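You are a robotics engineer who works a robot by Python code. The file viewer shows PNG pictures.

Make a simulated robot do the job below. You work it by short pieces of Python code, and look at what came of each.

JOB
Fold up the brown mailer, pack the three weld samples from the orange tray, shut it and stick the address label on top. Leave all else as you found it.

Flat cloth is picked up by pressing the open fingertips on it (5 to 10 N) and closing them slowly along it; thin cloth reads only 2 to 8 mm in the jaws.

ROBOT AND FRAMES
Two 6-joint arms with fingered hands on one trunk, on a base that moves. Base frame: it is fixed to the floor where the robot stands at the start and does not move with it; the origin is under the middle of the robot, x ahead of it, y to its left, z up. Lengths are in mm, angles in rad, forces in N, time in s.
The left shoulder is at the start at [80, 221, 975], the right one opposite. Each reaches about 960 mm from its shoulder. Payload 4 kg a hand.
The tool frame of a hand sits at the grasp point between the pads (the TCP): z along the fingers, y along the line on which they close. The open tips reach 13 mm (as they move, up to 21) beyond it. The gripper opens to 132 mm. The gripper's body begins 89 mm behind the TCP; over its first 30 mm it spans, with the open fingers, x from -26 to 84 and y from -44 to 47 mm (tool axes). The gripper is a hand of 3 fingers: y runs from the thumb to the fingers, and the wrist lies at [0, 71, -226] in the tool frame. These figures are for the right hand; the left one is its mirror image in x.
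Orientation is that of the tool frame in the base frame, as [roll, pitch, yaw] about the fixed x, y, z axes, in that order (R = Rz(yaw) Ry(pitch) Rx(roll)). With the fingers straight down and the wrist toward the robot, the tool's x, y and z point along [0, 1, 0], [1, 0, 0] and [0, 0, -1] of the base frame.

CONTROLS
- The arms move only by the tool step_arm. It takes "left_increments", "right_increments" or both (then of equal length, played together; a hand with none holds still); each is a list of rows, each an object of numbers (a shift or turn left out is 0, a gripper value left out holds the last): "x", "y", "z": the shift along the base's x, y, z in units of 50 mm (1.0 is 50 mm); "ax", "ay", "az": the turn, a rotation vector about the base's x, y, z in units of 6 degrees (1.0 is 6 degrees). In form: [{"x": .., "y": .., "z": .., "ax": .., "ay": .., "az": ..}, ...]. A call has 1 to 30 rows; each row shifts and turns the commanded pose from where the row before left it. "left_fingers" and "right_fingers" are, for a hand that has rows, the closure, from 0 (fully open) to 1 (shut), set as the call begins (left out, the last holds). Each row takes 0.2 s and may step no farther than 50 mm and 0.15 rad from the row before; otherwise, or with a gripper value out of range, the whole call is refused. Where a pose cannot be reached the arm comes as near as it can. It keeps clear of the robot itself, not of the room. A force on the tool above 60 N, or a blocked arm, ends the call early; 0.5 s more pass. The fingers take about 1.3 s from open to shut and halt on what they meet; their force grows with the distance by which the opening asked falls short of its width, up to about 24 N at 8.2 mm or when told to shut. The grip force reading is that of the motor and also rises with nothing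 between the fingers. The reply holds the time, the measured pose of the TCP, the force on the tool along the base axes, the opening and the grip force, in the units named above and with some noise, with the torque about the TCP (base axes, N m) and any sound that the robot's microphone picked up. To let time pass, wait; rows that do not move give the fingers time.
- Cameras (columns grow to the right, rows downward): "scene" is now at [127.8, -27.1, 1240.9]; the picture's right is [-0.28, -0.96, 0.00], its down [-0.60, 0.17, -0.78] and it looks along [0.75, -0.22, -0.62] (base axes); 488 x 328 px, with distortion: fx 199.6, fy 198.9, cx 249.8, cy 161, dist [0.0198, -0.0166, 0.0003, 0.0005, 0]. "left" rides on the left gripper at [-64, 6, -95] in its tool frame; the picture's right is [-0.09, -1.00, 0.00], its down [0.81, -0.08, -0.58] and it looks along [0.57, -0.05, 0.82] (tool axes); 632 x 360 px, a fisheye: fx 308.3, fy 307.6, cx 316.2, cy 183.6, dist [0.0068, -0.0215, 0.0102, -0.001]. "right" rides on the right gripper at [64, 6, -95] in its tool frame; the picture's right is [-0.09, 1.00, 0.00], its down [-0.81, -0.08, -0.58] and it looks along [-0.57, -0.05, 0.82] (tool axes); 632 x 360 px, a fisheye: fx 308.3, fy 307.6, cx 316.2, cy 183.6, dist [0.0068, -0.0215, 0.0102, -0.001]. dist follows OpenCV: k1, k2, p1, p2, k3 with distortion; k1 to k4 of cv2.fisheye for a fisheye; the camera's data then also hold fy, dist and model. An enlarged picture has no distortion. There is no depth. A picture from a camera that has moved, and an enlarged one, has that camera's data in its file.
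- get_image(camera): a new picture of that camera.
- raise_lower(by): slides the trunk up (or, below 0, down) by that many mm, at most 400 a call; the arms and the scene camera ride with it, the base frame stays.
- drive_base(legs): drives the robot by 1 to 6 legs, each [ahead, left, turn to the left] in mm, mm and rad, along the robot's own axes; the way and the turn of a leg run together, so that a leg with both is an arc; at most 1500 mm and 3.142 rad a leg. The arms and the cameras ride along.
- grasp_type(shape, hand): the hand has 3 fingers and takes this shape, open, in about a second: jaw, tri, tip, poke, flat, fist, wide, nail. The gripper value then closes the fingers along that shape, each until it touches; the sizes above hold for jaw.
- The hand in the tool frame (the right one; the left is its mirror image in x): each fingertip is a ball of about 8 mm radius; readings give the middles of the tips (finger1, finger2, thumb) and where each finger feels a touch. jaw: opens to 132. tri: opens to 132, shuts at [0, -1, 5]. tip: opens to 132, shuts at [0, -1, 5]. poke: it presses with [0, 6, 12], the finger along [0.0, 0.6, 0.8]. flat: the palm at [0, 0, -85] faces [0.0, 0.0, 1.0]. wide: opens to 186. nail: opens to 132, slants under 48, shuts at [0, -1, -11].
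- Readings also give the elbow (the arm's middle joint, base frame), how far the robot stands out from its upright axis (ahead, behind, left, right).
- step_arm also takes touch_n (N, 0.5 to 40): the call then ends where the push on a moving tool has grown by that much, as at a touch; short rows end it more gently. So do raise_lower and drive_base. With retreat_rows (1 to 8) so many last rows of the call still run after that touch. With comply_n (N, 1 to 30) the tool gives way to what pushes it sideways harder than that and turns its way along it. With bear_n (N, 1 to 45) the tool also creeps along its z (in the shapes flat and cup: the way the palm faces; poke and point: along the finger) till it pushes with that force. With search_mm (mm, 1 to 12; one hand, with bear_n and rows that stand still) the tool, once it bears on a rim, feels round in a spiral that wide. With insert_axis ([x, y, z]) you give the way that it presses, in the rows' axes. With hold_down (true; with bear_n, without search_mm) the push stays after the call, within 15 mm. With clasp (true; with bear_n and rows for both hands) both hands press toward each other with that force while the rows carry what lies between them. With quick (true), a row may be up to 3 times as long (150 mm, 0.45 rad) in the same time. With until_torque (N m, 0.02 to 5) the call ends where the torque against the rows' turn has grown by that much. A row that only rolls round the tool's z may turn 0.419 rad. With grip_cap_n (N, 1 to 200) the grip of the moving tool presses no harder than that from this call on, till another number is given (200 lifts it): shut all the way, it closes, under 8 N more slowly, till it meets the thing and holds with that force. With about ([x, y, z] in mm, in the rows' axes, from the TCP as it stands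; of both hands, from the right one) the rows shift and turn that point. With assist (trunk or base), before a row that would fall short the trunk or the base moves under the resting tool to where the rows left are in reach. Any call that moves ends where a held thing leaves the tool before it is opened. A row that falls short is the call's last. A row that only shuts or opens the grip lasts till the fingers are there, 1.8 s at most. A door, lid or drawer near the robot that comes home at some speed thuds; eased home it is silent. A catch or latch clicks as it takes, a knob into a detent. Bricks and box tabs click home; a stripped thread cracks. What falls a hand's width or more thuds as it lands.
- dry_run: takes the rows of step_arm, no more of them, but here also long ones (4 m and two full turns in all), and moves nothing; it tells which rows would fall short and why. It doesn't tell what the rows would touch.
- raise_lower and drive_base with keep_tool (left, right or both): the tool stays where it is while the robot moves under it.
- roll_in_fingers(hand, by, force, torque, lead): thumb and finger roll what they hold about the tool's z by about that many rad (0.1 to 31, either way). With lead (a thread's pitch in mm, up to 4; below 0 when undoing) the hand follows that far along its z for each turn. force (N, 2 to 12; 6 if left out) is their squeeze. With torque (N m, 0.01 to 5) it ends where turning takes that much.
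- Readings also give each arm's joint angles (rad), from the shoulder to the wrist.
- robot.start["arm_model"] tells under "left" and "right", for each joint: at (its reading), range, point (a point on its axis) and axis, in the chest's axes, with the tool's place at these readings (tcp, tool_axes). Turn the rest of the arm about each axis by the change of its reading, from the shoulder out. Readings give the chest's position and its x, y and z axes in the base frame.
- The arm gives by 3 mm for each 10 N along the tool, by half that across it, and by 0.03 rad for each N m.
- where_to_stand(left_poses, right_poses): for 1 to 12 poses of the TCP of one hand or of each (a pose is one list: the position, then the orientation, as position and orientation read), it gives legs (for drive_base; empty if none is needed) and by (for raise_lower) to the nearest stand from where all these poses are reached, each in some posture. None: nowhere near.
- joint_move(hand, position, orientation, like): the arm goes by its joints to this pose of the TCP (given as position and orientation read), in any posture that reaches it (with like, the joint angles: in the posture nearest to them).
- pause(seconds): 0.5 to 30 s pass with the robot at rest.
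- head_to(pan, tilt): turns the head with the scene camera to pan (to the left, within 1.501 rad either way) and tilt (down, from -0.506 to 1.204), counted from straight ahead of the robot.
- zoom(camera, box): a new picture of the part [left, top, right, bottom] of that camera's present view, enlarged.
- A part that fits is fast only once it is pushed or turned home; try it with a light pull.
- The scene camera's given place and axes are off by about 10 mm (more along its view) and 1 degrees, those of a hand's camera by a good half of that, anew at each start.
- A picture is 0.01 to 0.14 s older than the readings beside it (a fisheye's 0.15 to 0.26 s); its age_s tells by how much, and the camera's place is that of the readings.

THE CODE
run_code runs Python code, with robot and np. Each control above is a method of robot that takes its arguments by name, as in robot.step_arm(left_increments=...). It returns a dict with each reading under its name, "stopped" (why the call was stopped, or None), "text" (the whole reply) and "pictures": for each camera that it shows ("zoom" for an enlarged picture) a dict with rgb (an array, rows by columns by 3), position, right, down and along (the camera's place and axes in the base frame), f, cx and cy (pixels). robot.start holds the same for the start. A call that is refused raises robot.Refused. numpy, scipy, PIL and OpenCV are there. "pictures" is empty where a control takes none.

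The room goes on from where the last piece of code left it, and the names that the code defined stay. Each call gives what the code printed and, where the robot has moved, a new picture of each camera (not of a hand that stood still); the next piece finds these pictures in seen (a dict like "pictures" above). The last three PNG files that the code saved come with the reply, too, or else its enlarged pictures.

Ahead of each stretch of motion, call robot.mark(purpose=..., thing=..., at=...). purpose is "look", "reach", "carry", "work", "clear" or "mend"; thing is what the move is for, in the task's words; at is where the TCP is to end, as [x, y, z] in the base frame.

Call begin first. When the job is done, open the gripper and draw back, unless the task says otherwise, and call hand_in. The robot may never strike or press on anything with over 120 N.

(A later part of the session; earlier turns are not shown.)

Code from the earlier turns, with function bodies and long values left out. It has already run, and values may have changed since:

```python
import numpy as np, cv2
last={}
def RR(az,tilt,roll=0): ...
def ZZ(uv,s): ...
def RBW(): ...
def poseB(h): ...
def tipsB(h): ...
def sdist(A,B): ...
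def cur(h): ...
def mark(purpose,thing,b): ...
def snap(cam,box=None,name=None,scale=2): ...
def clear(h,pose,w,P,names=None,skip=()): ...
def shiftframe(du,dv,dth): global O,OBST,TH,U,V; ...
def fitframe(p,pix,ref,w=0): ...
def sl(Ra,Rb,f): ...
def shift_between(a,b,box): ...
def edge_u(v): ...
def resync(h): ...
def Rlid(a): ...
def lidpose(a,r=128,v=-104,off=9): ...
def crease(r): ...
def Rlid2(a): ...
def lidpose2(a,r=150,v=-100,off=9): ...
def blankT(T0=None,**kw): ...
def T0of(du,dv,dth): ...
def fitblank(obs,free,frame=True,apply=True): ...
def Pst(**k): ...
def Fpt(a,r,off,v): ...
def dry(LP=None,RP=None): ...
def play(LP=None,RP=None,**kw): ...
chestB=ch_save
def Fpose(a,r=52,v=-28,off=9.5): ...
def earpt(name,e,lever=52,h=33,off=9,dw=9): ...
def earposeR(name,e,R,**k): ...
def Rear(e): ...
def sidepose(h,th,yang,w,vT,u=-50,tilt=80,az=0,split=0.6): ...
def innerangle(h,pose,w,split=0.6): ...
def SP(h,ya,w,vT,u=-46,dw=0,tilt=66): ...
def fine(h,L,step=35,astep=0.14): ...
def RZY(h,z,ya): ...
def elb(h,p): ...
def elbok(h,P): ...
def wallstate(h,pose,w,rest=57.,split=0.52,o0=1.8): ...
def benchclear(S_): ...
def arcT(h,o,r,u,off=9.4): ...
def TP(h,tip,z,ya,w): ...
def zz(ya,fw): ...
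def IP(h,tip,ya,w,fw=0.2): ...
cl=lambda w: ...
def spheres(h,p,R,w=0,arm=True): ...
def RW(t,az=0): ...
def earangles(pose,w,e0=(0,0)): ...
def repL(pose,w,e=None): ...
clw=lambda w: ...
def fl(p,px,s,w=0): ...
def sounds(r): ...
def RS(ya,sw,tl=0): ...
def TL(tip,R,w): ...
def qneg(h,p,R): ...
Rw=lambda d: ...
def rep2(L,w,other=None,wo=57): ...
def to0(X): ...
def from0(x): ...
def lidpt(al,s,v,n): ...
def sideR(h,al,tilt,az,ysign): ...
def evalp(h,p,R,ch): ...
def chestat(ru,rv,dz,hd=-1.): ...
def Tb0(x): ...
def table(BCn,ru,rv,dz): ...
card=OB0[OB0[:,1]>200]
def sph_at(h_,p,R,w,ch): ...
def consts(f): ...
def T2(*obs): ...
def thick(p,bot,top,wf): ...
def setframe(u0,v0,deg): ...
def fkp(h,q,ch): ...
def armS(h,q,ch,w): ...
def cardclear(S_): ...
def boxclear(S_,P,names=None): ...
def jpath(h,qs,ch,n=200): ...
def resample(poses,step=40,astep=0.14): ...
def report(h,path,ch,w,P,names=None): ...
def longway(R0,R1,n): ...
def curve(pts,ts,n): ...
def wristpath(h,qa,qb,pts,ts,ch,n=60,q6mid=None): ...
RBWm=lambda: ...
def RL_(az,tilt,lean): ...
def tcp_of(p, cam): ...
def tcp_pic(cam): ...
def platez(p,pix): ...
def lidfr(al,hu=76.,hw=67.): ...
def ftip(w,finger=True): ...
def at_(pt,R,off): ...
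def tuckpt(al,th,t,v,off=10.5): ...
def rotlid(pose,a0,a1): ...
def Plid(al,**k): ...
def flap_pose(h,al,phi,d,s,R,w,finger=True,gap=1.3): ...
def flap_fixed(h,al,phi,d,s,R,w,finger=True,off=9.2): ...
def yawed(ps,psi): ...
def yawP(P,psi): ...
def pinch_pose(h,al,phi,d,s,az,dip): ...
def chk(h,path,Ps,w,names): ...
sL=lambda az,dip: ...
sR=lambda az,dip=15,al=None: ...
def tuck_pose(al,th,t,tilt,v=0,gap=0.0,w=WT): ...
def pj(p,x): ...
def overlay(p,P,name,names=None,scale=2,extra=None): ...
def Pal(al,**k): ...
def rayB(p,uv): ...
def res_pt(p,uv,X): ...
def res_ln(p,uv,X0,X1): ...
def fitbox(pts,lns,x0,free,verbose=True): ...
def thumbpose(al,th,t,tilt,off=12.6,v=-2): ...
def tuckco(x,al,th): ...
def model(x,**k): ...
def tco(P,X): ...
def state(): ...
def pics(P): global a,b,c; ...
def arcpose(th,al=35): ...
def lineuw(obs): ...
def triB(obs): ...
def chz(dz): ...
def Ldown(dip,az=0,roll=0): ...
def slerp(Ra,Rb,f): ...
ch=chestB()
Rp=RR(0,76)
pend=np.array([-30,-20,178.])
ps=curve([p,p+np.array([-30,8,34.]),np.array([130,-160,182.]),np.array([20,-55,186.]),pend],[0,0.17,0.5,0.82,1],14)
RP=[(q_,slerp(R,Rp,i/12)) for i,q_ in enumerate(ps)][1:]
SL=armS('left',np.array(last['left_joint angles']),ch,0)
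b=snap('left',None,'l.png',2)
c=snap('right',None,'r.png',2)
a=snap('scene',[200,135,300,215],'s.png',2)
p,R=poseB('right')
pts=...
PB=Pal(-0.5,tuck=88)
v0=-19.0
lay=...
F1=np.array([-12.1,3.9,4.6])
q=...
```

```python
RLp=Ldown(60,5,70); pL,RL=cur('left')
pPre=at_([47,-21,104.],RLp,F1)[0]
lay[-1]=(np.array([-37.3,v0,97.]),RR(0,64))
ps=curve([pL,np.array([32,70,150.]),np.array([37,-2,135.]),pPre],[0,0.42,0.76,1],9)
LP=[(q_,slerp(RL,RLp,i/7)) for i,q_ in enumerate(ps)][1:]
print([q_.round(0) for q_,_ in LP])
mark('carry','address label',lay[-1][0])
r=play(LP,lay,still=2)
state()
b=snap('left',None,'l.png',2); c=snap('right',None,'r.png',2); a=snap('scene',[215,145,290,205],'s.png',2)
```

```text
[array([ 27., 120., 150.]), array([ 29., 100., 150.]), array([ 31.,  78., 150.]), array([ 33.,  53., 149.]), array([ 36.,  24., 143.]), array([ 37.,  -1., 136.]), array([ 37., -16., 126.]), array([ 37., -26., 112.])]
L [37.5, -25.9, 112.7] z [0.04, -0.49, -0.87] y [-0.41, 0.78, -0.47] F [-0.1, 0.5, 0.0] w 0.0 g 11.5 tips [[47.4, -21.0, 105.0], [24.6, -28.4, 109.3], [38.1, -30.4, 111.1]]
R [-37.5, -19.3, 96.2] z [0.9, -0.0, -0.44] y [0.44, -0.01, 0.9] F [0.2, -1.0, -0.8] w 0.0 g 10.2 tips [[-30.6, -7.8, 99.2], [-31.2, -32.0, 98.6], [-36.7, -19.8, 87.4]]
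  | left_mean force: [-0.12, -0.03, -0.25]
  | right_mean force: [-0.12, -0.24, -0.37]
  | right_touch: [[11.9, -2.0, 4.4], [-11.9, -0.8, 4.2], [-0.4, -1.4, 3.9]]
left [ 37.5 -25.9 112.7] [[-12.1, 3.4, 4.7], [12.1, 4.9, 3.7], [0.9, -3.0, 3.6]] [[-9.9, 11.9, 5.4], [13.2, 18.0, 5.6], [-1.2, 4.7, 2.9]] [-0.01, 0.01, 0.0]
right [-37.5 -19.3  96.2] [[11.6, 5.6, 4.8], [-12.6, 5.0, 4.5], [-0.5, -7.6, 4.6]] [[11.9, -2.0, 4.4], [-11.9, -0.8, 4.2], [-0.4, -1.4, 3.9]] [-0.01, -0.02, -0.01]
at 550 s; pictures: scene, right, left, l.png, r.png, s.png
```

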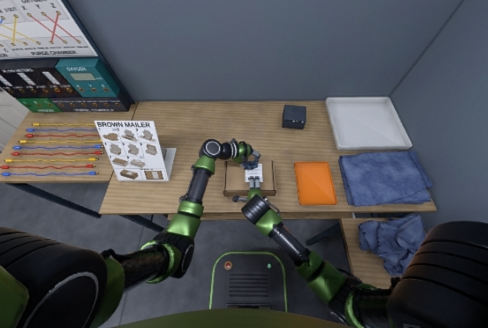

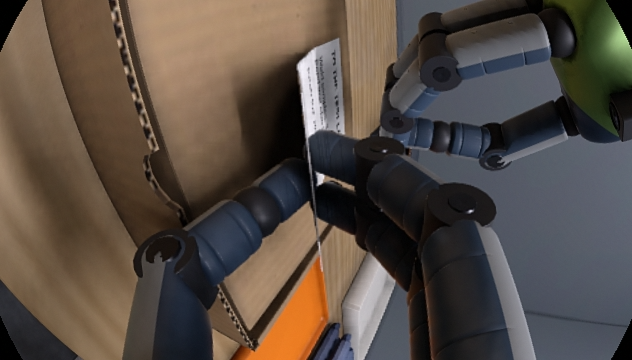

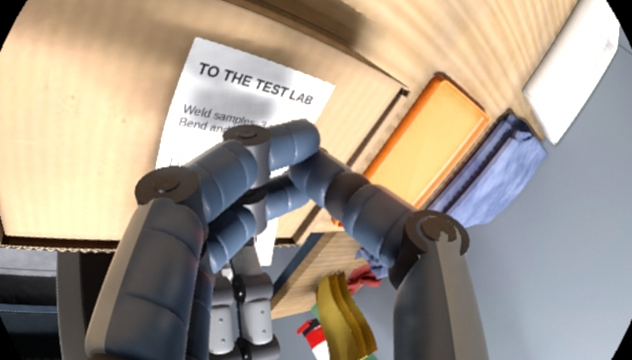

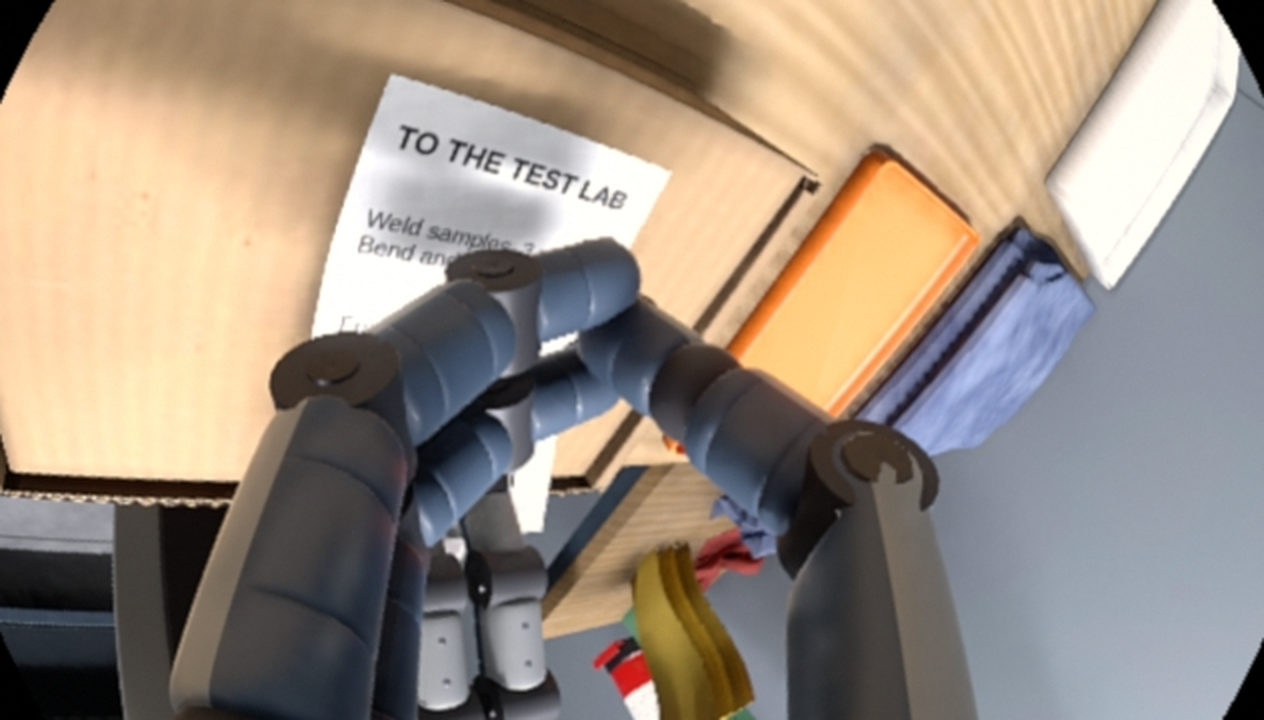

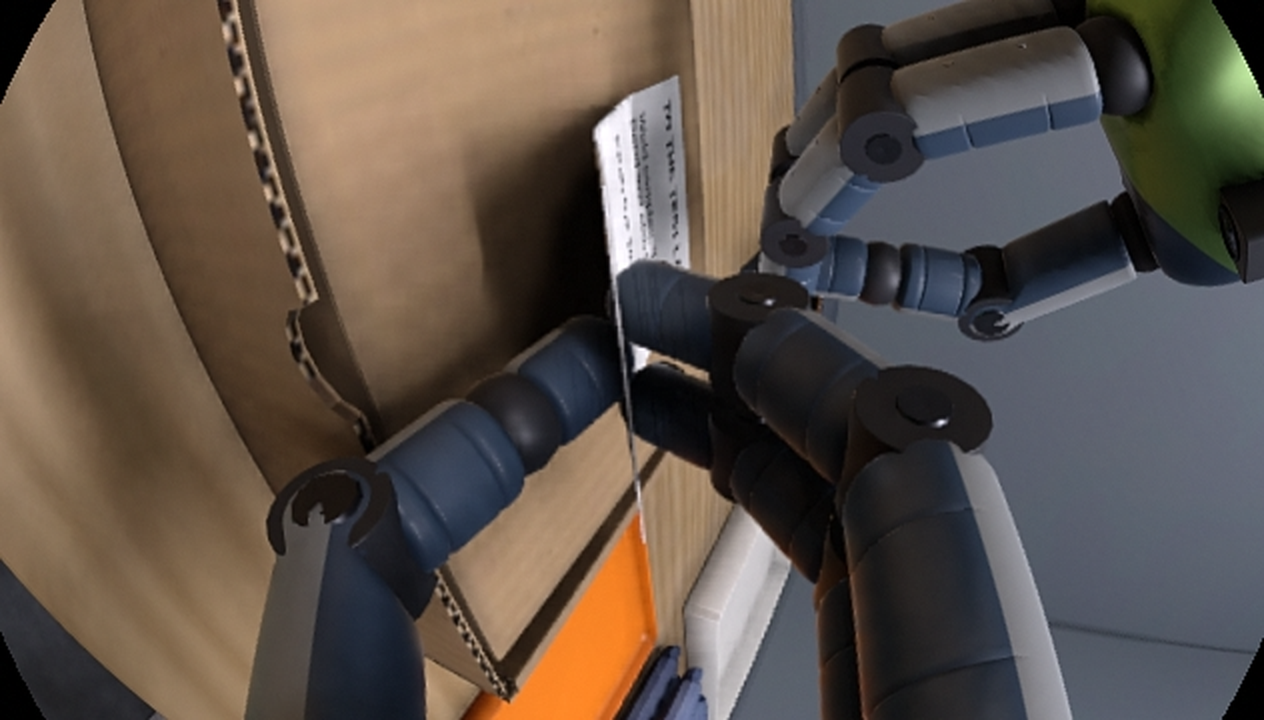

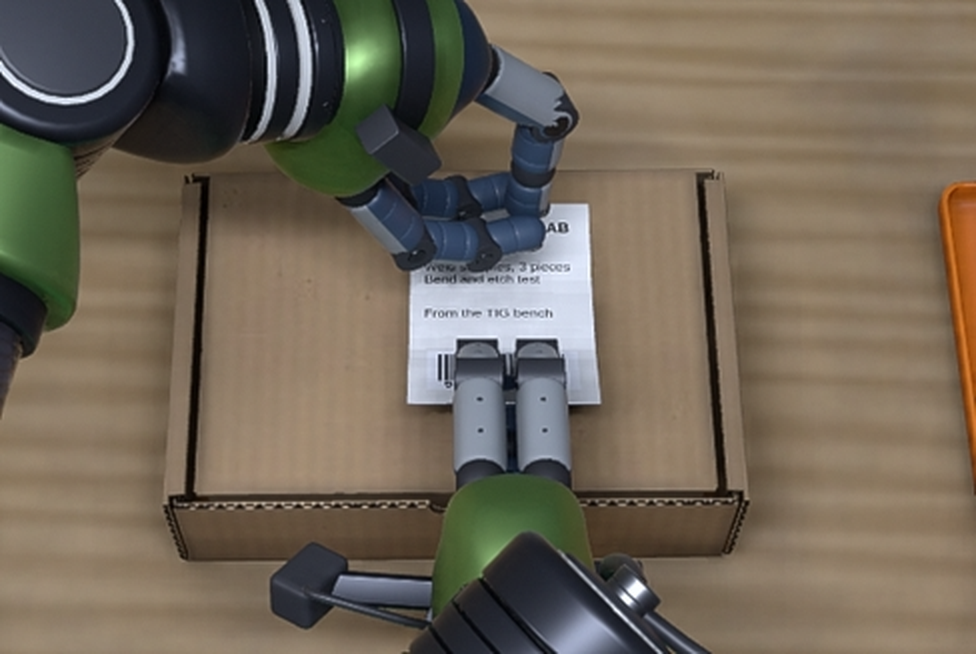

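```python
for n,obs in (('BL',[(c,(678,76)),(b,(391,74))]),('BR',[(a,(588,204)),(b,(671,171))]),('FL',[(a,(408,403)),(c,(594,132))]),('FR',[(a,(601,403)),(c,(646,542))])):
    X,e=triB(obs); print(n,X.round(1),e)
for p_,uv in ((b,(391,74)),(b,(671,171)),(a,(588,204)),(a,(696,170)),(b,(806,178)),(a,(717,490)),(a,(195,493))):
    o,d=rayB(p_,ZZ(uv,2)); print((o+d*(67-o[2])/d[2]).round(1))
```

```text
BL [59.5 19.5 68.5] [0.1, 0.1]
BR [ 58.9 -57.8  67.8] [0.0, 0.0]
FL [-44.7  22.9  98.5] [4.2, 4.2]
FR [-48.  -56.7 102. ] [0.6, 0.6]
[59.1 19.2 67. ]
[ 58.7 -58.5  67. ]
[ 59.4 -57.9  67. ]
[  75.8 -105.6   67. ]
[  74.1 -108.2   67. ]
[ -71.8 -104.7   67. ]
[-71.2 105.   67. ]
at 550 s; pictures: none, as the robot has not moved
```

```python
LP=[at_([u_,-20,w_],RLp,F1) for u_,w_ in ((49,93),(51,82),(51.5,76),(51.5,72.5))]
mark('work','address label',LP[-1][0])
r=play(LP,None,touch_n=12,still=3)
print(r['stopped']); state()
b=snap('left',None,'l.png',2); c=snap('right',None,'r.png',2)
```

```text
L [42.3, -24.3, 83.4] z [0.04, -0.49, -0.87] y [-0.41, 0.78, -0.47] F [-0.6, 0.5, 0.8] w 0.0 g 12.2 tips [[51.9, -19.9, 76.1], [29.4, -26.8, 80.0], [42.8, -28.7, 81.8]]
  | left_mean force: [-0.25, -0.05, 0.8]
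  | right_mean force: [0.34, 0.04, -0.3]
  | right_touch: [[11.8, -1.2, 4.8], [-12.7, -1.1, 4.1], [-0.4, -1.5, 3.9]]
None
left [ 42.3 -24.3  83.4] [[-11.6, 2.9, 4.6], [12.1, 4.9, 3.7], [0.9, -3.0, 3.6]] [[-9.9, 11.9, 5.4], [13.2, 18.0, 5.6], [-1.2, 4.7, 2.9]] [0.03, -0.03, -0.03]
right [-37.3 -19.3  96.2] [[11.6, 5.6, 4.8], [-12.6, 5.0, 4.5], [-0.5, -7.6, 4.6]] [[11.8, -1.2, 4.8], [-12.7, -1.1, 4.1], [-0.4, -1.5, 3.9]] [-0.07, 0.0, -0.01]
at 556 s; pictures: scene, left, l.png, r.png
```

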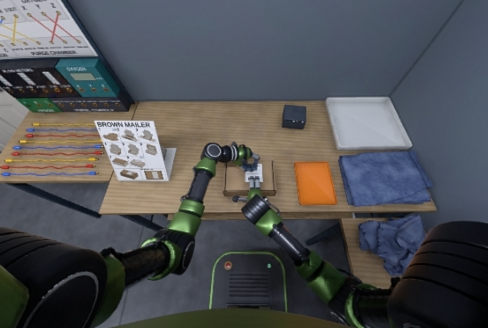

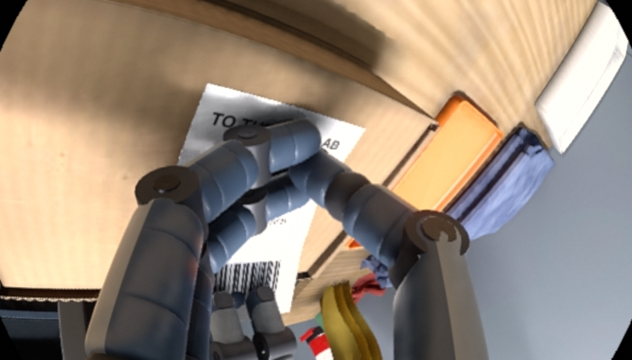

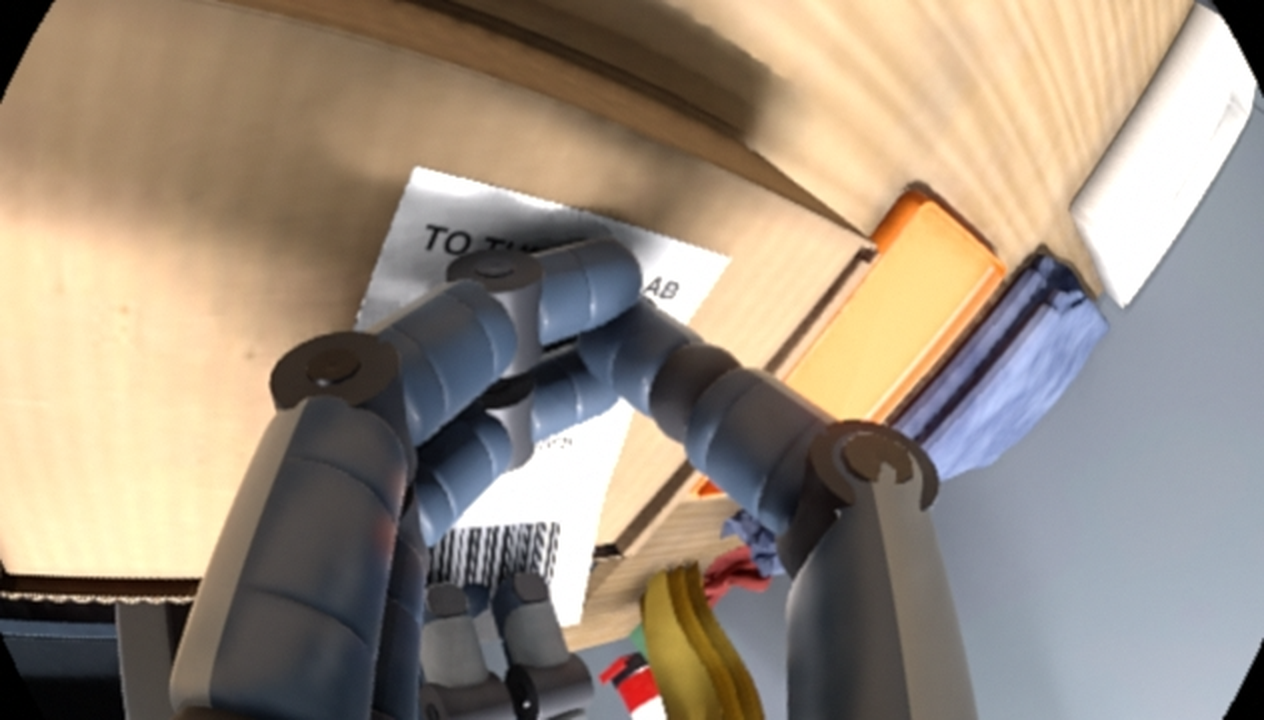

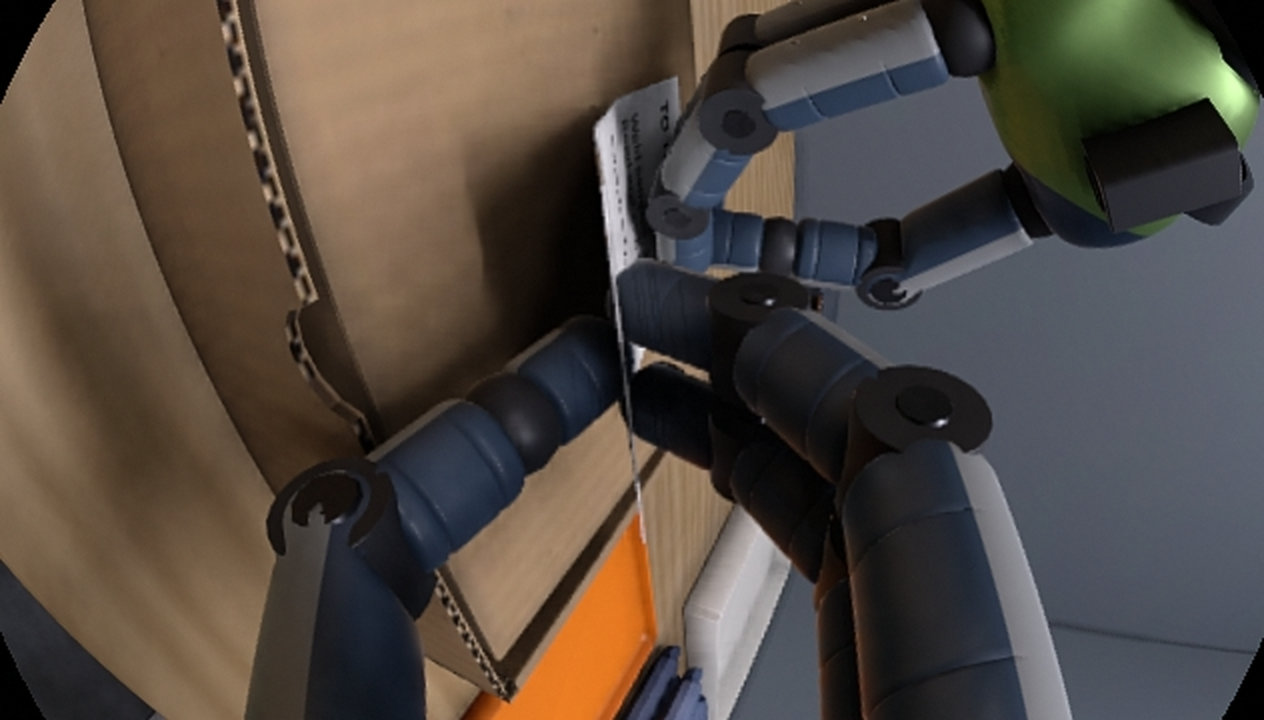

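```python
mark('work','address label',cur('left')[0])
try:
    r=play([cur('left')]*4,None,bear_n=7,insert_axis=[0,0,-1],hold_down=True)
except robot.Refused as e:
    print('refused',e)
print(r['text'][:300]); state(); print(cur('left')[0])
```

```text
L [40.5, -24.3, 82.0] z [0.04, -0.49, -0.87] y [-0.41, 0.78, -0.47] F [-2.2, -1.0, 5.8] w 0.0 g 11.8 tips [[51.0, -20.2, 75.0], [27.7, -26.8, 78.6], [41.1, -28.8, 80.4]]
  | left_mean force: [-0.96, -0.3, 3.79]
  | left_still pressing with: 7
  | right_mean force: [1.05, 0.37, -0.65]
  | right_touch: [[11.5, -1.8, 4.7], [-11.6, -1.4, 5.0], [0.2, -1.3, 3.6]]
clock: 558.0
left_position: [552.1, -200.1, 935.2]
left_orientation: [-2.649, -0.17, -2.541]
left_contact_force: [-1.9, -1.4, 5.8]
left_mean force: [-0.96, -0.3, 3.79]
left_still pressing with: 7
left_ft_torque: [0.06, -0.03, 0.03]
left_gripper_width: 0.0
left_grasp_force: 11.8
left_shape: jaw
left_
left [ 40.5 -24.3  82. ] [[-12.3, 2.2, 4.5], [12.1, 4.9, 3.7], [0.9, -3.0, 3.6]] [[-9.9, 11.9, 5.4], [13.2, 18.0, 5.6], [-1.2, 4.7, 2.9]] [0.06, -0.03, 0.03]
right [-36.9 -19.2  96.1] [[11.6, 5.6, 4.8], [-12.6, 5.0, 4.5], [-0.5, -7.6, 4.6]] [[11.5, -1.8, 4.7], [-11.6, -1.4, 5.0], [0.2, -1.3, 3.6]] [0.01, 0.0, 0.01]
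[ 40.5356341  -24.28828094  82.02305551]
at 558 s; pictures: scene
```

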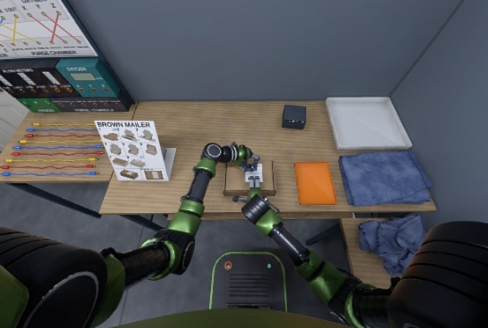

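```python
p,R=cur('right')
RP=[(p+np.array(d,float),R) for d in ((0,0,1),(-3,0,2),(-13,0,3),(-28,-2,3),(-45,-6,2),(-60,-11,-3))]
mark('clear','address label',RP[-1][0])
r=play(None,RP,rf=cl(11),still=2)
state()
c=snap('right',None,'r.png',2); b=snap('left',None,'l.png',2); a=snap('scene',[215,145,290,205],'s.png',2)
```

```text
R [-96.8, -30.6, 95.5] z [0.9, -0.0, -0.44] y [0.44, -0.01, 0.9] F [-0.2, 0.2, -1.1] w 11.7 g 0.0 tips [[-86.8, -18.9, 105.0], [-85.9, -42.7, 104.4], [-100.3, -30.8, 79.7]]
  | left_mean force: [-1.57, 0.06, 6.54]
  | left_still pressing with: 7
  | right_mean force: [0.0, 0.13, -0.03]
  | right_touch: [-, -, [0.0, -8.8, 3.0]]
left [ 41.9 -23.9  80.3] [[-11.9, 1.0, 3.0], [12.1, 4.9, 3.7], [0.9, -3.0, 3.6]] [[-9.9, 11.9, 5.4], [13.2, 18.0, 5.6], [-1.2, 4.7, 2.9]] [0.04, -0.03, 0.01]
right [-96.8 -30.6  95.5] [[11.8, 12.9, 4.8], [-12.0, 12.9, 5.9], [-0.2, -15.7, 3.9]] [None, None, [0.0, -8.8, 3.0]] [0.02, 0.02, 0.0]
at 560 s; pictures: scene, right, r.png, l.png, s.png
```

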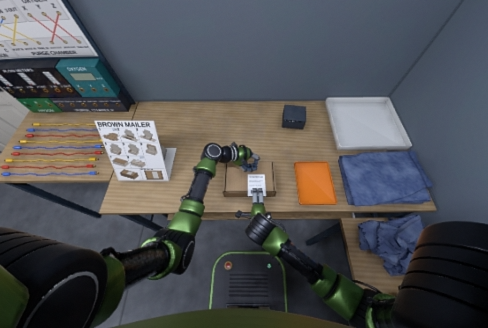

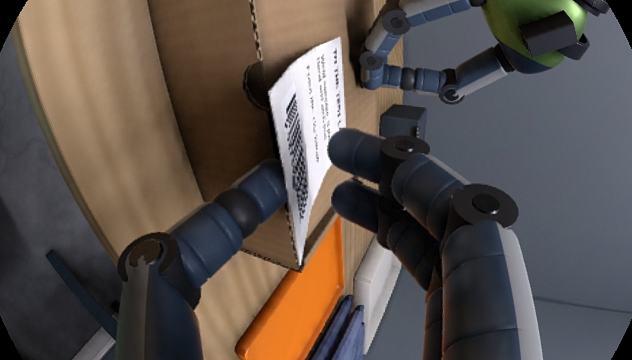

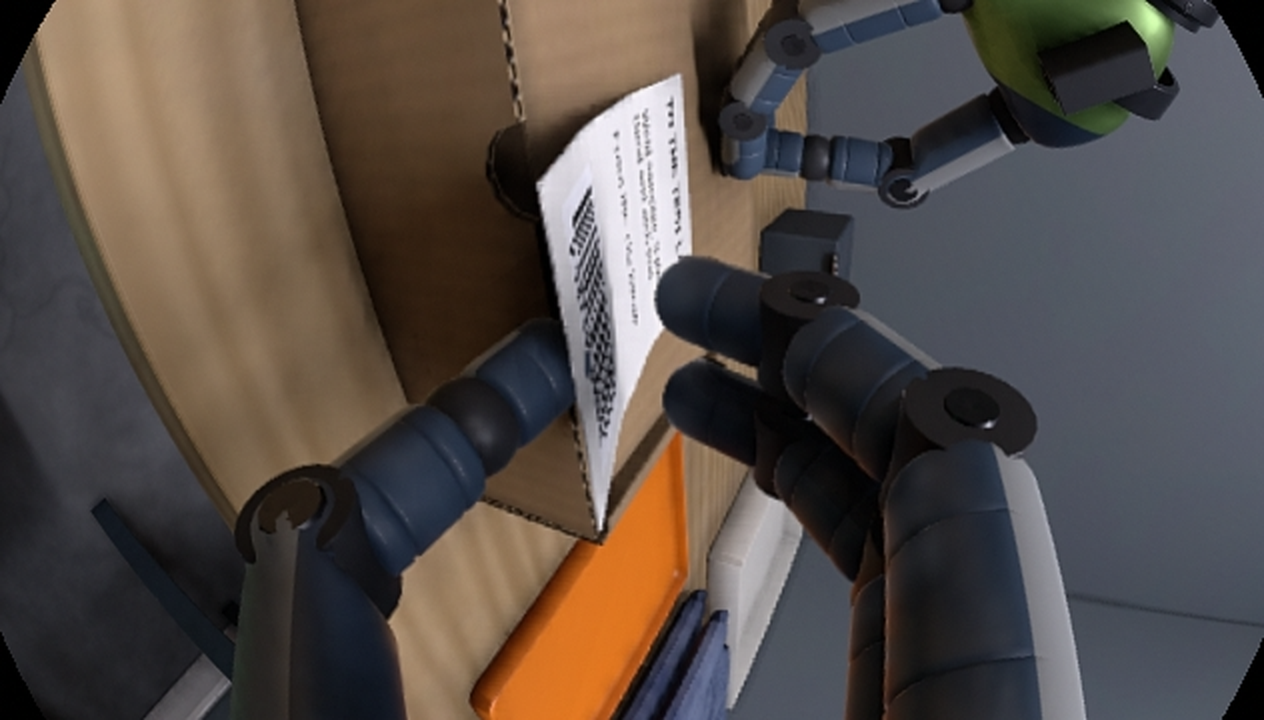

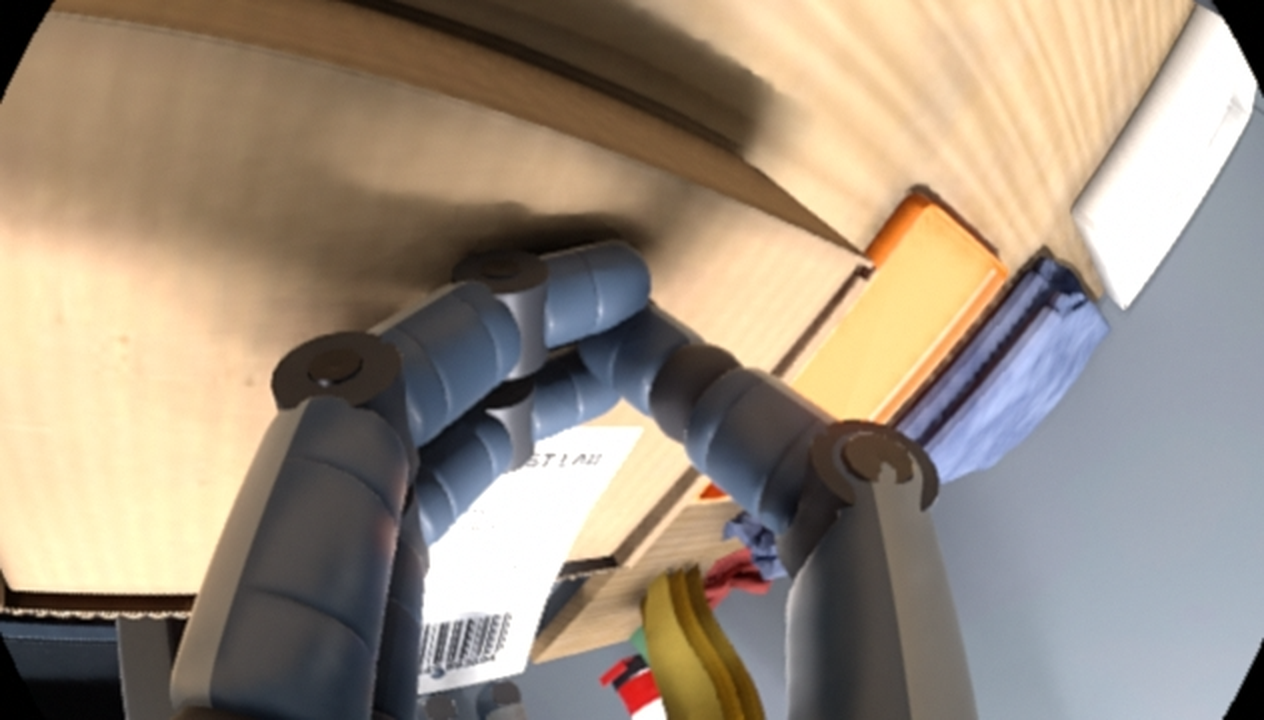

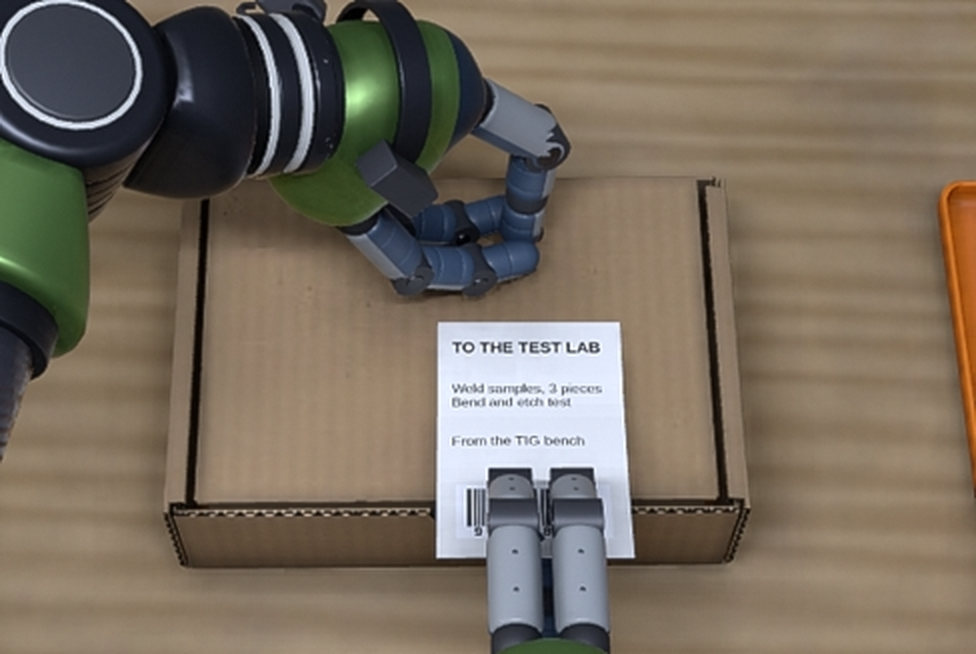

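```python
zR=snap('right',[255,25,355,125],'r.png',2)
zR2=snap('right',[240,130,350,240],'l.png',2)
zA=snap('scene',[243,168,270,198],'s.png',2)
for n,obs in (('BL',[(c,(680,74)),(a,(438,322))]),('BR',[(a,(620,322)),(b,(643,428))]),('FL',[(a,(436,557)),(c,(539,184))]),('FR',[(a,(635,557)),(c,(601,530))])):
    X,e=triB(obs); print(n,X.round(1),e)
print(np.array(tipsB('right')).round(1), np.array(tipsB('left')).round(1))
```

```text
BL [ 3.5  7.5 66.2] [0.5, 0.5]
BR [  2.2 -68.9  66.3] [0.6, 0.6]
FL [-107.6    8.3   89.7] [0.1, 0.1]
FR [-108.1  -68.2   89.8] [0.3, 0.3]
[[ -86.8  -18.9  105. ]
 [ -85.9  -42.7  104.4]
 [-100.3  -30.8   79.7]] [[ 52.4 -20.1  75.3]
 [ 29.  -26.4  76.8]
 [ 42.4 -28.3  78.8]]
at 560 s; pictures: r.png, l.png, s.png
```

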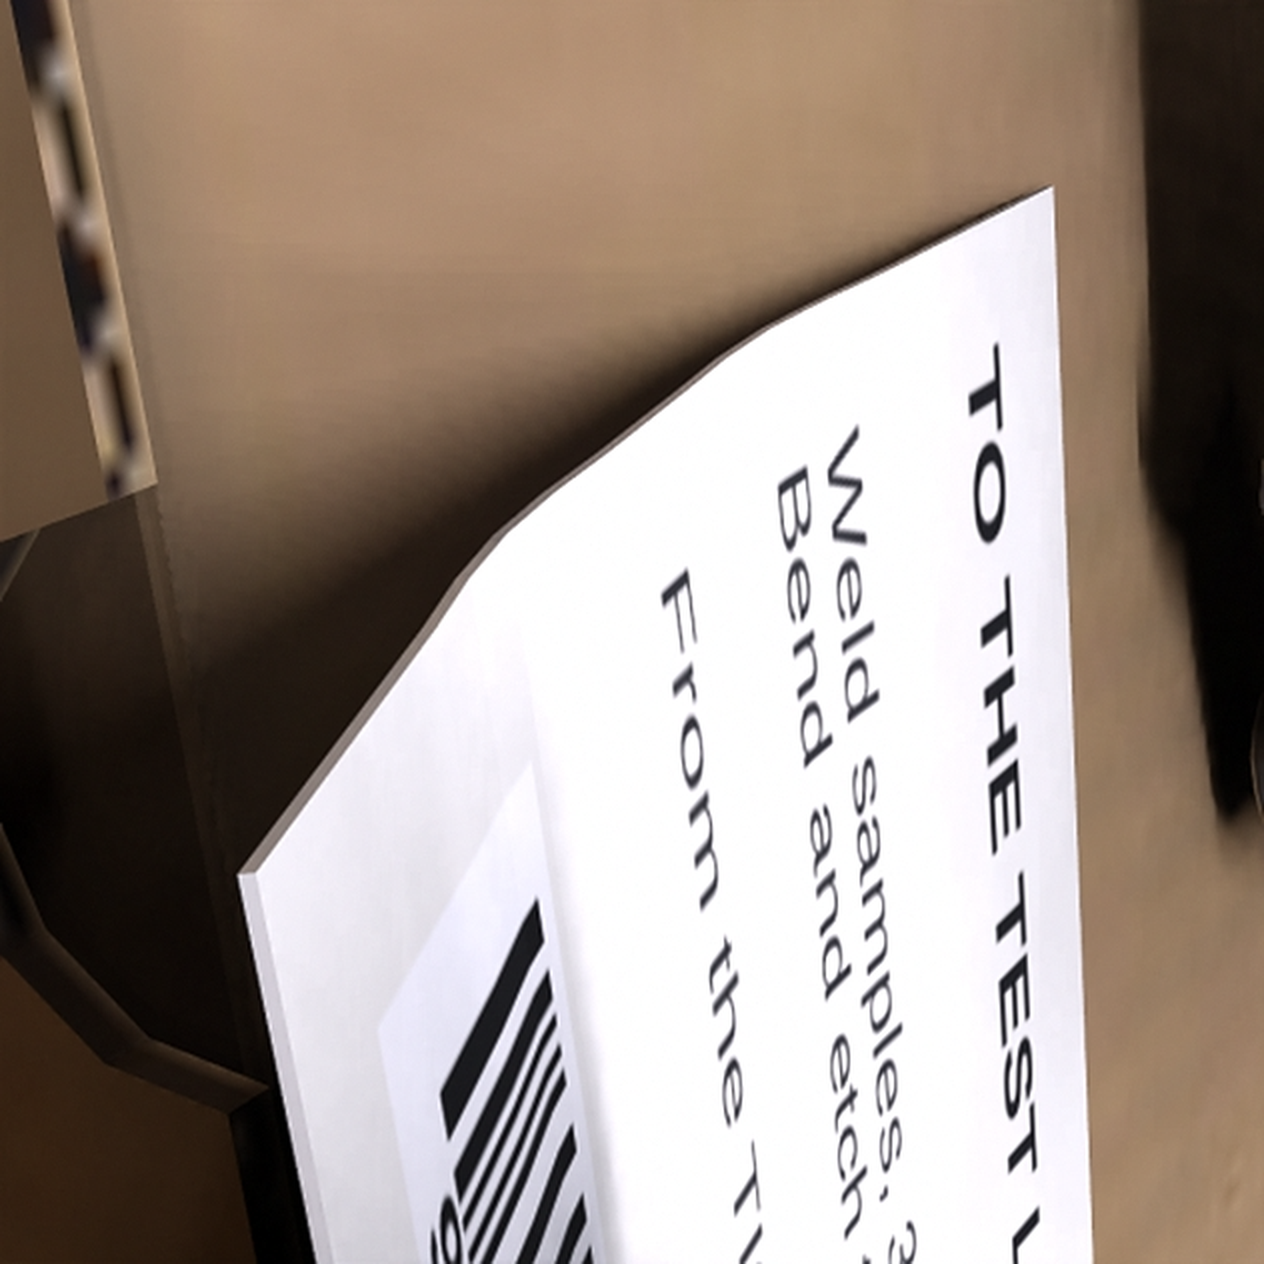

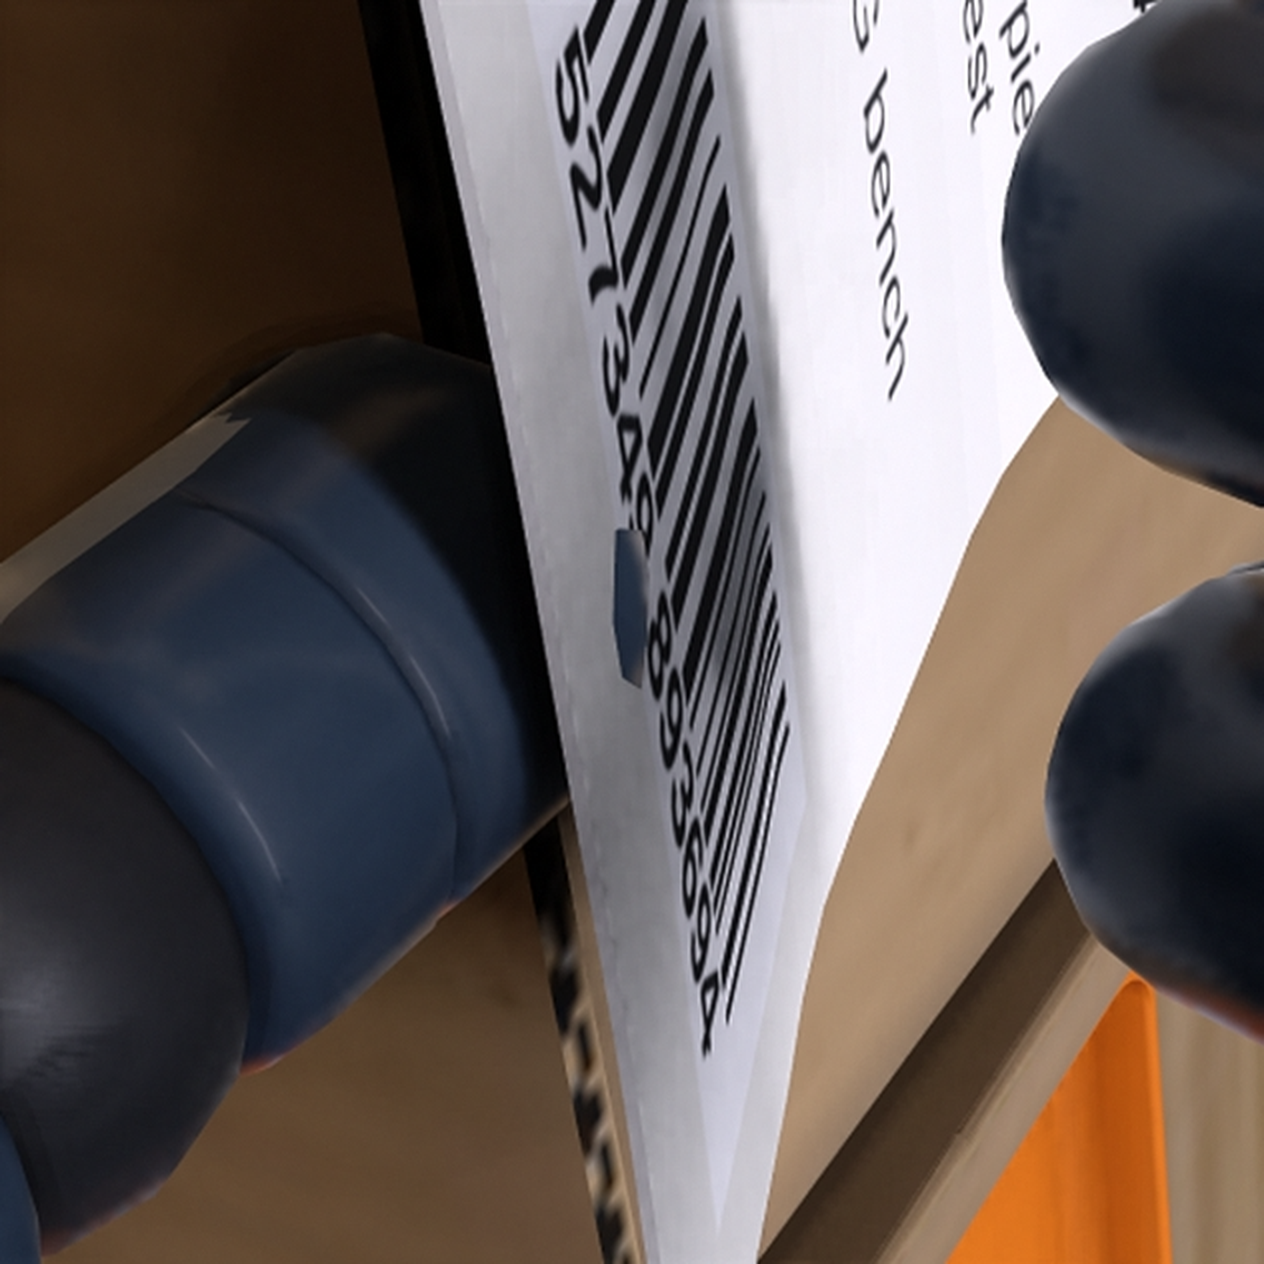

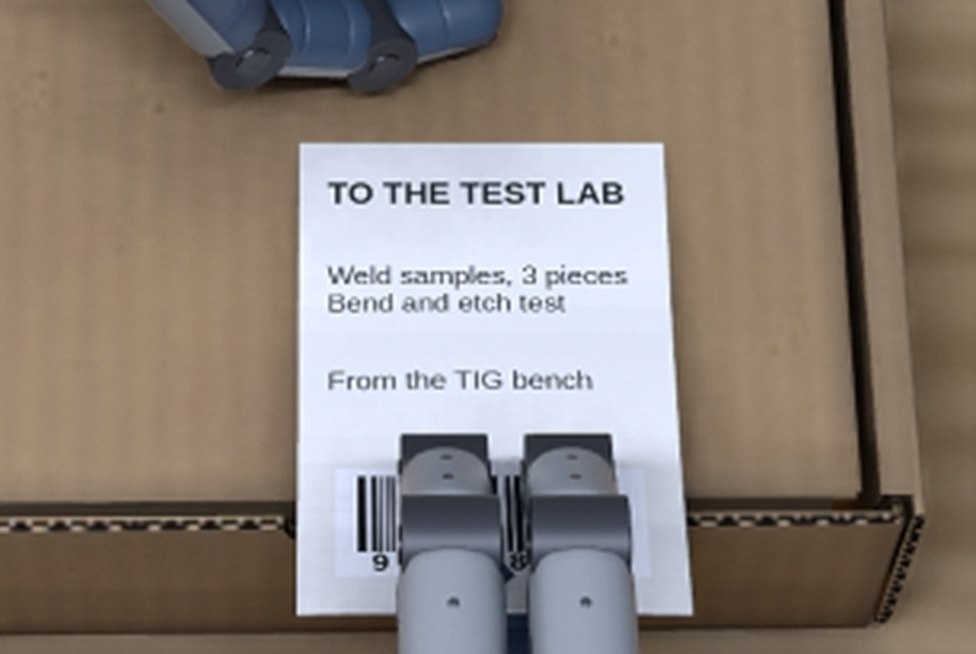

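```python
pr=[]
for uv in ((250,875),(350,740),(425,635),(465,577),(500,537),(560,489),(620,443),(720,362),(770,329),(900,264),(1052,188)):
    o,d=rayB(zR,ZZ(uv,2)); pr.append(o+d*(8-o[1])/d[1])
pr=np.array(pr); dd=np.diff(pr,axis=0); print(pr[:,[0,2]].round(1).tolist()); print(np.cumsum(np.linalg.norm(dd,axis=1)).round(0), np.degrees(np.arctan2(-dd[:,2],dd[:,0])).round(0))
for p_,uv in ((a,(698,178)),(a,(716,499)),(a,(195,502))):
    o,d=rayB(p_,ZZ(uv,2)); print((o+d*(67-o[2])/d[2]).round(1))
for tl in (10,15,20,25,30,35):
    print(tl,[round(float(evalp('right',np.array([u_,-20,80.]),RR(0,tl),ch)[0]),2) for u_ in (-35,-60)])
```

```text
[[-106.3, 88.9], [-94.5, 84.6], [-83.3, 80.4], [-76.1, 77.6], [-70.6, 75.8], [-63.3, 74.2], [-55.7, 72.7], [-40.3, 69.3], [-33.2, 68.2], [-17.6, 67.5], [3.9, 66.6]]
[ 13.  25.  32.  38.  46.  53.  69.  76.  92. 113.] [20. 21. 21. 18. 12. 12. 13.  9.  2.  2.]
[  71.2 -106.4   67. ]
[ -76.4 -104.2   67. ]
[-75.8 104.8  67. ]
10 [-0.17, -0.18]
15 [-0.11, -0.12]
20 [-0.05, -0.05]
25 [0.03, 0.03]
30 [0.11, 0.11]
35 [0.2, 0.2]
at 560 s; pictures: none, as the robot has not moved
```

```python
print([l for l in r['text'].split('\n') if l.startswith('left_')])
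shiftframe(-5.5,0,0); cardB=Tb0(card); ch=chestB()
print(cur('left')[0],poseB('left')[0],cur('right')[0],poseB('right')[0])
PB=Pal(-0.5,tuck=88)
TH11=np.array([-0.2,-15.7,3.9])
for tl in (56,50,44):
    ps=at_([-42,-19.5,78.],RR(0,tl),TH11); report('right',[ps],ch,11,PB,['lid','F'])
FM=np.array([0,4.2,4.2])
for dip,az,roll in ((60,0,90),(70,0,90),(78,0,90),(65,-10,90)):
    R_=Ldown(dip,az,roll); tipsT=np.array([[-12.1,3.9,4.6],[12.1,4.9,3.7],[0.9,-3,3.6]])@R_.T; print(dip,az,roll,tipsT.round(1).tolist())
    path=[at_([u_,-19.5,75.],R_,FM) for u_ in (40,8,-30)]
    report('left',path,ch,0,PB,['lid','bL'])
    m,q=evalp('left',*path[1],ch); m2,q2=evalp('right',*at_([-42,-19.5,78.],RR(0,52),TH11),ch); print('arm-arm',sdist(armS('left',q,ch,0),armS('right',q2,ch,11)))
```

```text
['left_position: [553.3, -199.4, 933.5]', 'left_orientation: [-2.647, -0.167, -2.541]', 'left_contact_force: [-2.2, -0.6, 6.8]', 'left_mean force: [-1.57, 0.06, 6.54]', 'left_still pressing with: 7', 'left_ft_torque: [0.04, -0.03, 0.01]', 'left_gripper_width: 0.0', 'left_grasp_force: 11.9', 'left_shape: jaw', 'left_fingertips: [[-11.9, 1.0, 3.0], [12.1, 4.9, 3.7], [0.9, -3.0, 3.6]]', 'left_joint angles: [-0.192, 0.117, 0.0, 1.415, 1.162, -1.061, 1.923]', 'left_elbow: [141.6, -46.7, 1147.4]']
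[ 47.35566664 -23.85525197  80.32305551] [ 47.35566664 -23.85525197  80.32305551] [-91.8 -30.   94. ] [-91.34559454 -30.6442245   95.52305551]
0 [-36. -19.  93.] z [ 0.83  0.   -0.56] m 0.57 [-0.71 -0.22  1.87 -0.18 -1.44  0.7 ] lid 7.4 card 367 low 73
0 [-35. -19.  93.] z [ 0.77  0.   -0.64] m 0.45 [-0.67 -0.17  1.87 -0.11 -1.56  0.64] lid 7.2 card 365 low 73
0 [-33. -19.  92.] z [ 0.69  0.   -0.72] m 0.33 [-0.62 -0.12  1.85 -0.04 -1.68  0.6 ] lid 7.1 card 362 low 72
60 0 90 [[12.1, 1.1, -5.9], [-12.1, 2.4, -5.7], [-0.9, -4.4, -1.6]]
0 [ 40. -21.  81.] z [ 0.   -0.5  -0.87] m 0.62 [-0.15  0.21  1.29  1.23 -1.39  1.56] lid 2.5 card 187 low 69
1 [  8. -21.  81.] z [ 0.   -0.5  -0.87] m 0.62 [-0.17  0.12  1.4   1.22 -1.38  1.59] lid 2.7 card 198 low 69
2 [-30. -21.  81.] z [ 0.   -0.5  -0.87] m 0.63 [-0.18  0.02  1.53  1.22 -1.37  1.61] lid 3.1 card 215 low 69
arm-arm 9.566000625893103
70 0 90 [[12.1, 2.1, -5.7], [-12.1, 3.3, -5.2], [-0.9, -4.1, -2.4]]
0 [ 40. -22.  80.] z [ 0.   -0.34 -0.94] m 0.64 [-0.22  0.22  1.36  1.03 -1.37  1.7 ] lid 1.9 card 221 low 68
1 [  8. -22.  80.] z [ 0.   -0.34 -0.94] m 0.64 [-0.24  0.13  1.47  1.03 -1.37  1.73] lid 2.2 card 232 low 68
2 [-30. -22.  80.] z [ 0.   -0.34 -0.94] m 0.65 [-0.26  0.03  1.59  1.02 -1.36  1.76] lid 2.5 card 249 low 68
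arm-arm 7.420916269313668
78 0 90 [[12.1, 2.9, -5.3], [-12.1, 4.0, -4.6], [-0.9, -3.7, -2.9]]
0 [ 40. -23.  80.] z [ 0.   -0.21 -0.98] m 0.64 [-0.28  0.23  1.39  0.88 -1.37  1.8 ] lid 1.5 card 250 low 68
1 [  8. -23.  80.] z [ 0.   -0.21 -0.98] m 0.63 [-0.3   0.15  1.5   0.87 -1.37  1.83] lid 1.8 card 261 low 68
2 [-30. -23.  80.] z [ 0.   -0.21 -0.98] m 0.64 [-0.33  0.05  1.62  0.86 -1.36  1.87] lid 2.1 card 277 low 68
arm-arm 5.573926065241114
65 -10 90 [[12.2, -0.5, -5.8], [-11.4, 4.9, -5.4], [-1.6, -4.0, -2.0]]
0 [ 40. -22.  81.] z [-0.07 -0.42 -0.91] m 0.48 [-0.18  0.29  1.21  1.14 -1.52  1.52] lid 2.2 card 198 low 68
1 [  8. -22.  81.] z [-0.07 -0.42 -0.91] m 0.48 [-0.19  0.2   1.34  1.14 -1.53  1.56] lid 2.5 card 207 low 68
2 [-30. -22.  81.] z [-0.07 -0.42 -0.91] m 0.49 [-0.21  0.09  1.48  1.13 -1.52  1.6 ] lid 2.8 card 221 low 68
arm-arm 11.158619605453161
at 560 s; pictures: none, as the robot has not moved
```

```python
RL2=Ldown(63,-6,90); pL,RL=cur('left')
hov=at_([42,-19.5,97.],RL2,FM)[0]
LP=[(pL+np.array([0,0,10.]),RL),(pL+np.array([0,1,18.]),slerp(RL,RL2,0.2))]+[(pL+np.array([0,1,18.])+(hov+np.array([0,0,2.])-pL-np.array([0,1,18.]))*f,slerp(RL,RL2,0.2+0.8*f)) for f in (0.25,0.5,0.75,1)]
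p,R=cur('right'); t0=p+R@TH11; print(t0)
t1=np.array([-42.8,-19.0,79.5])
RP=[at_(t0+(t1-t0)*f+np.array([0,0,dz]),RR(0,64-10*f),TH11) for f,dz in ((0,2),(0.1,4),(0.3,4),(0.52,4),(0.72,3),(0.88,1.5),(1,0))]
mark('mend','address label',RP[-1][0])
r=play(LP,RP,still=2)
state()
c=snap('right',None,'r.png',2); b=snap('left',None,'l.png',2); a=snap('scene',[215,145,290,205],'s.png',2)
```

```text
[-95.17713022 -30.2         78.179286  ]
L [40.6, -22.5, 102.1] z [-0.05, -0.45, -0.89] y [0.09, 0.89, -0.45] F [0.3, 0.0, 0.5] w 0.0 g 12.1 tips [[52.0, -23.7, 98.2], [28.8, -18.6, 96.6], [39.5, -25.6, 99.8]]
R [-36.5, -20.2, 95.5] z [0.81, 0.0, -0.59] y [0.59, -0.0, 0.81] F [0.1, -1.3, 5.6] w 11.4 g 0.0 tips [[-25.0, -8.4, 103.1], [-24.2, -32.2, 102.4], [-41.5, -20.0, 82.2]]
  | left_mean force: [-0.15, 0.28, -0.02]
  | right_mean force: [0.02, -2.38, 4.12]
  | right_touch: [-, -, [-0.3, -8.9, 9.6]]
left [ 40.6 -22.5 102.1] [[-11.5, 1.7, 3.5], [12.1, 4.9, 3.7], [0.8, -1.8, 3.5]] [[-9.9, 11.9, 5.4], [13.2, 18.0, 5.6], [-1.2, 4.7, 2.9]] [-0.01, 0.01, 0.02]
right [-36.5 -20.2  95.5] [[11.8, 12.9, 4.8], [-12.0, 12.9, 5.9], [0.2, -13.7, 3.9]] [None, None, [-0.3, -8.9, 9.6]] [-0.06, 0.0, 0.02]
at 566 s; pictures: scene, right, left, r.png, l.png, s.png
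```

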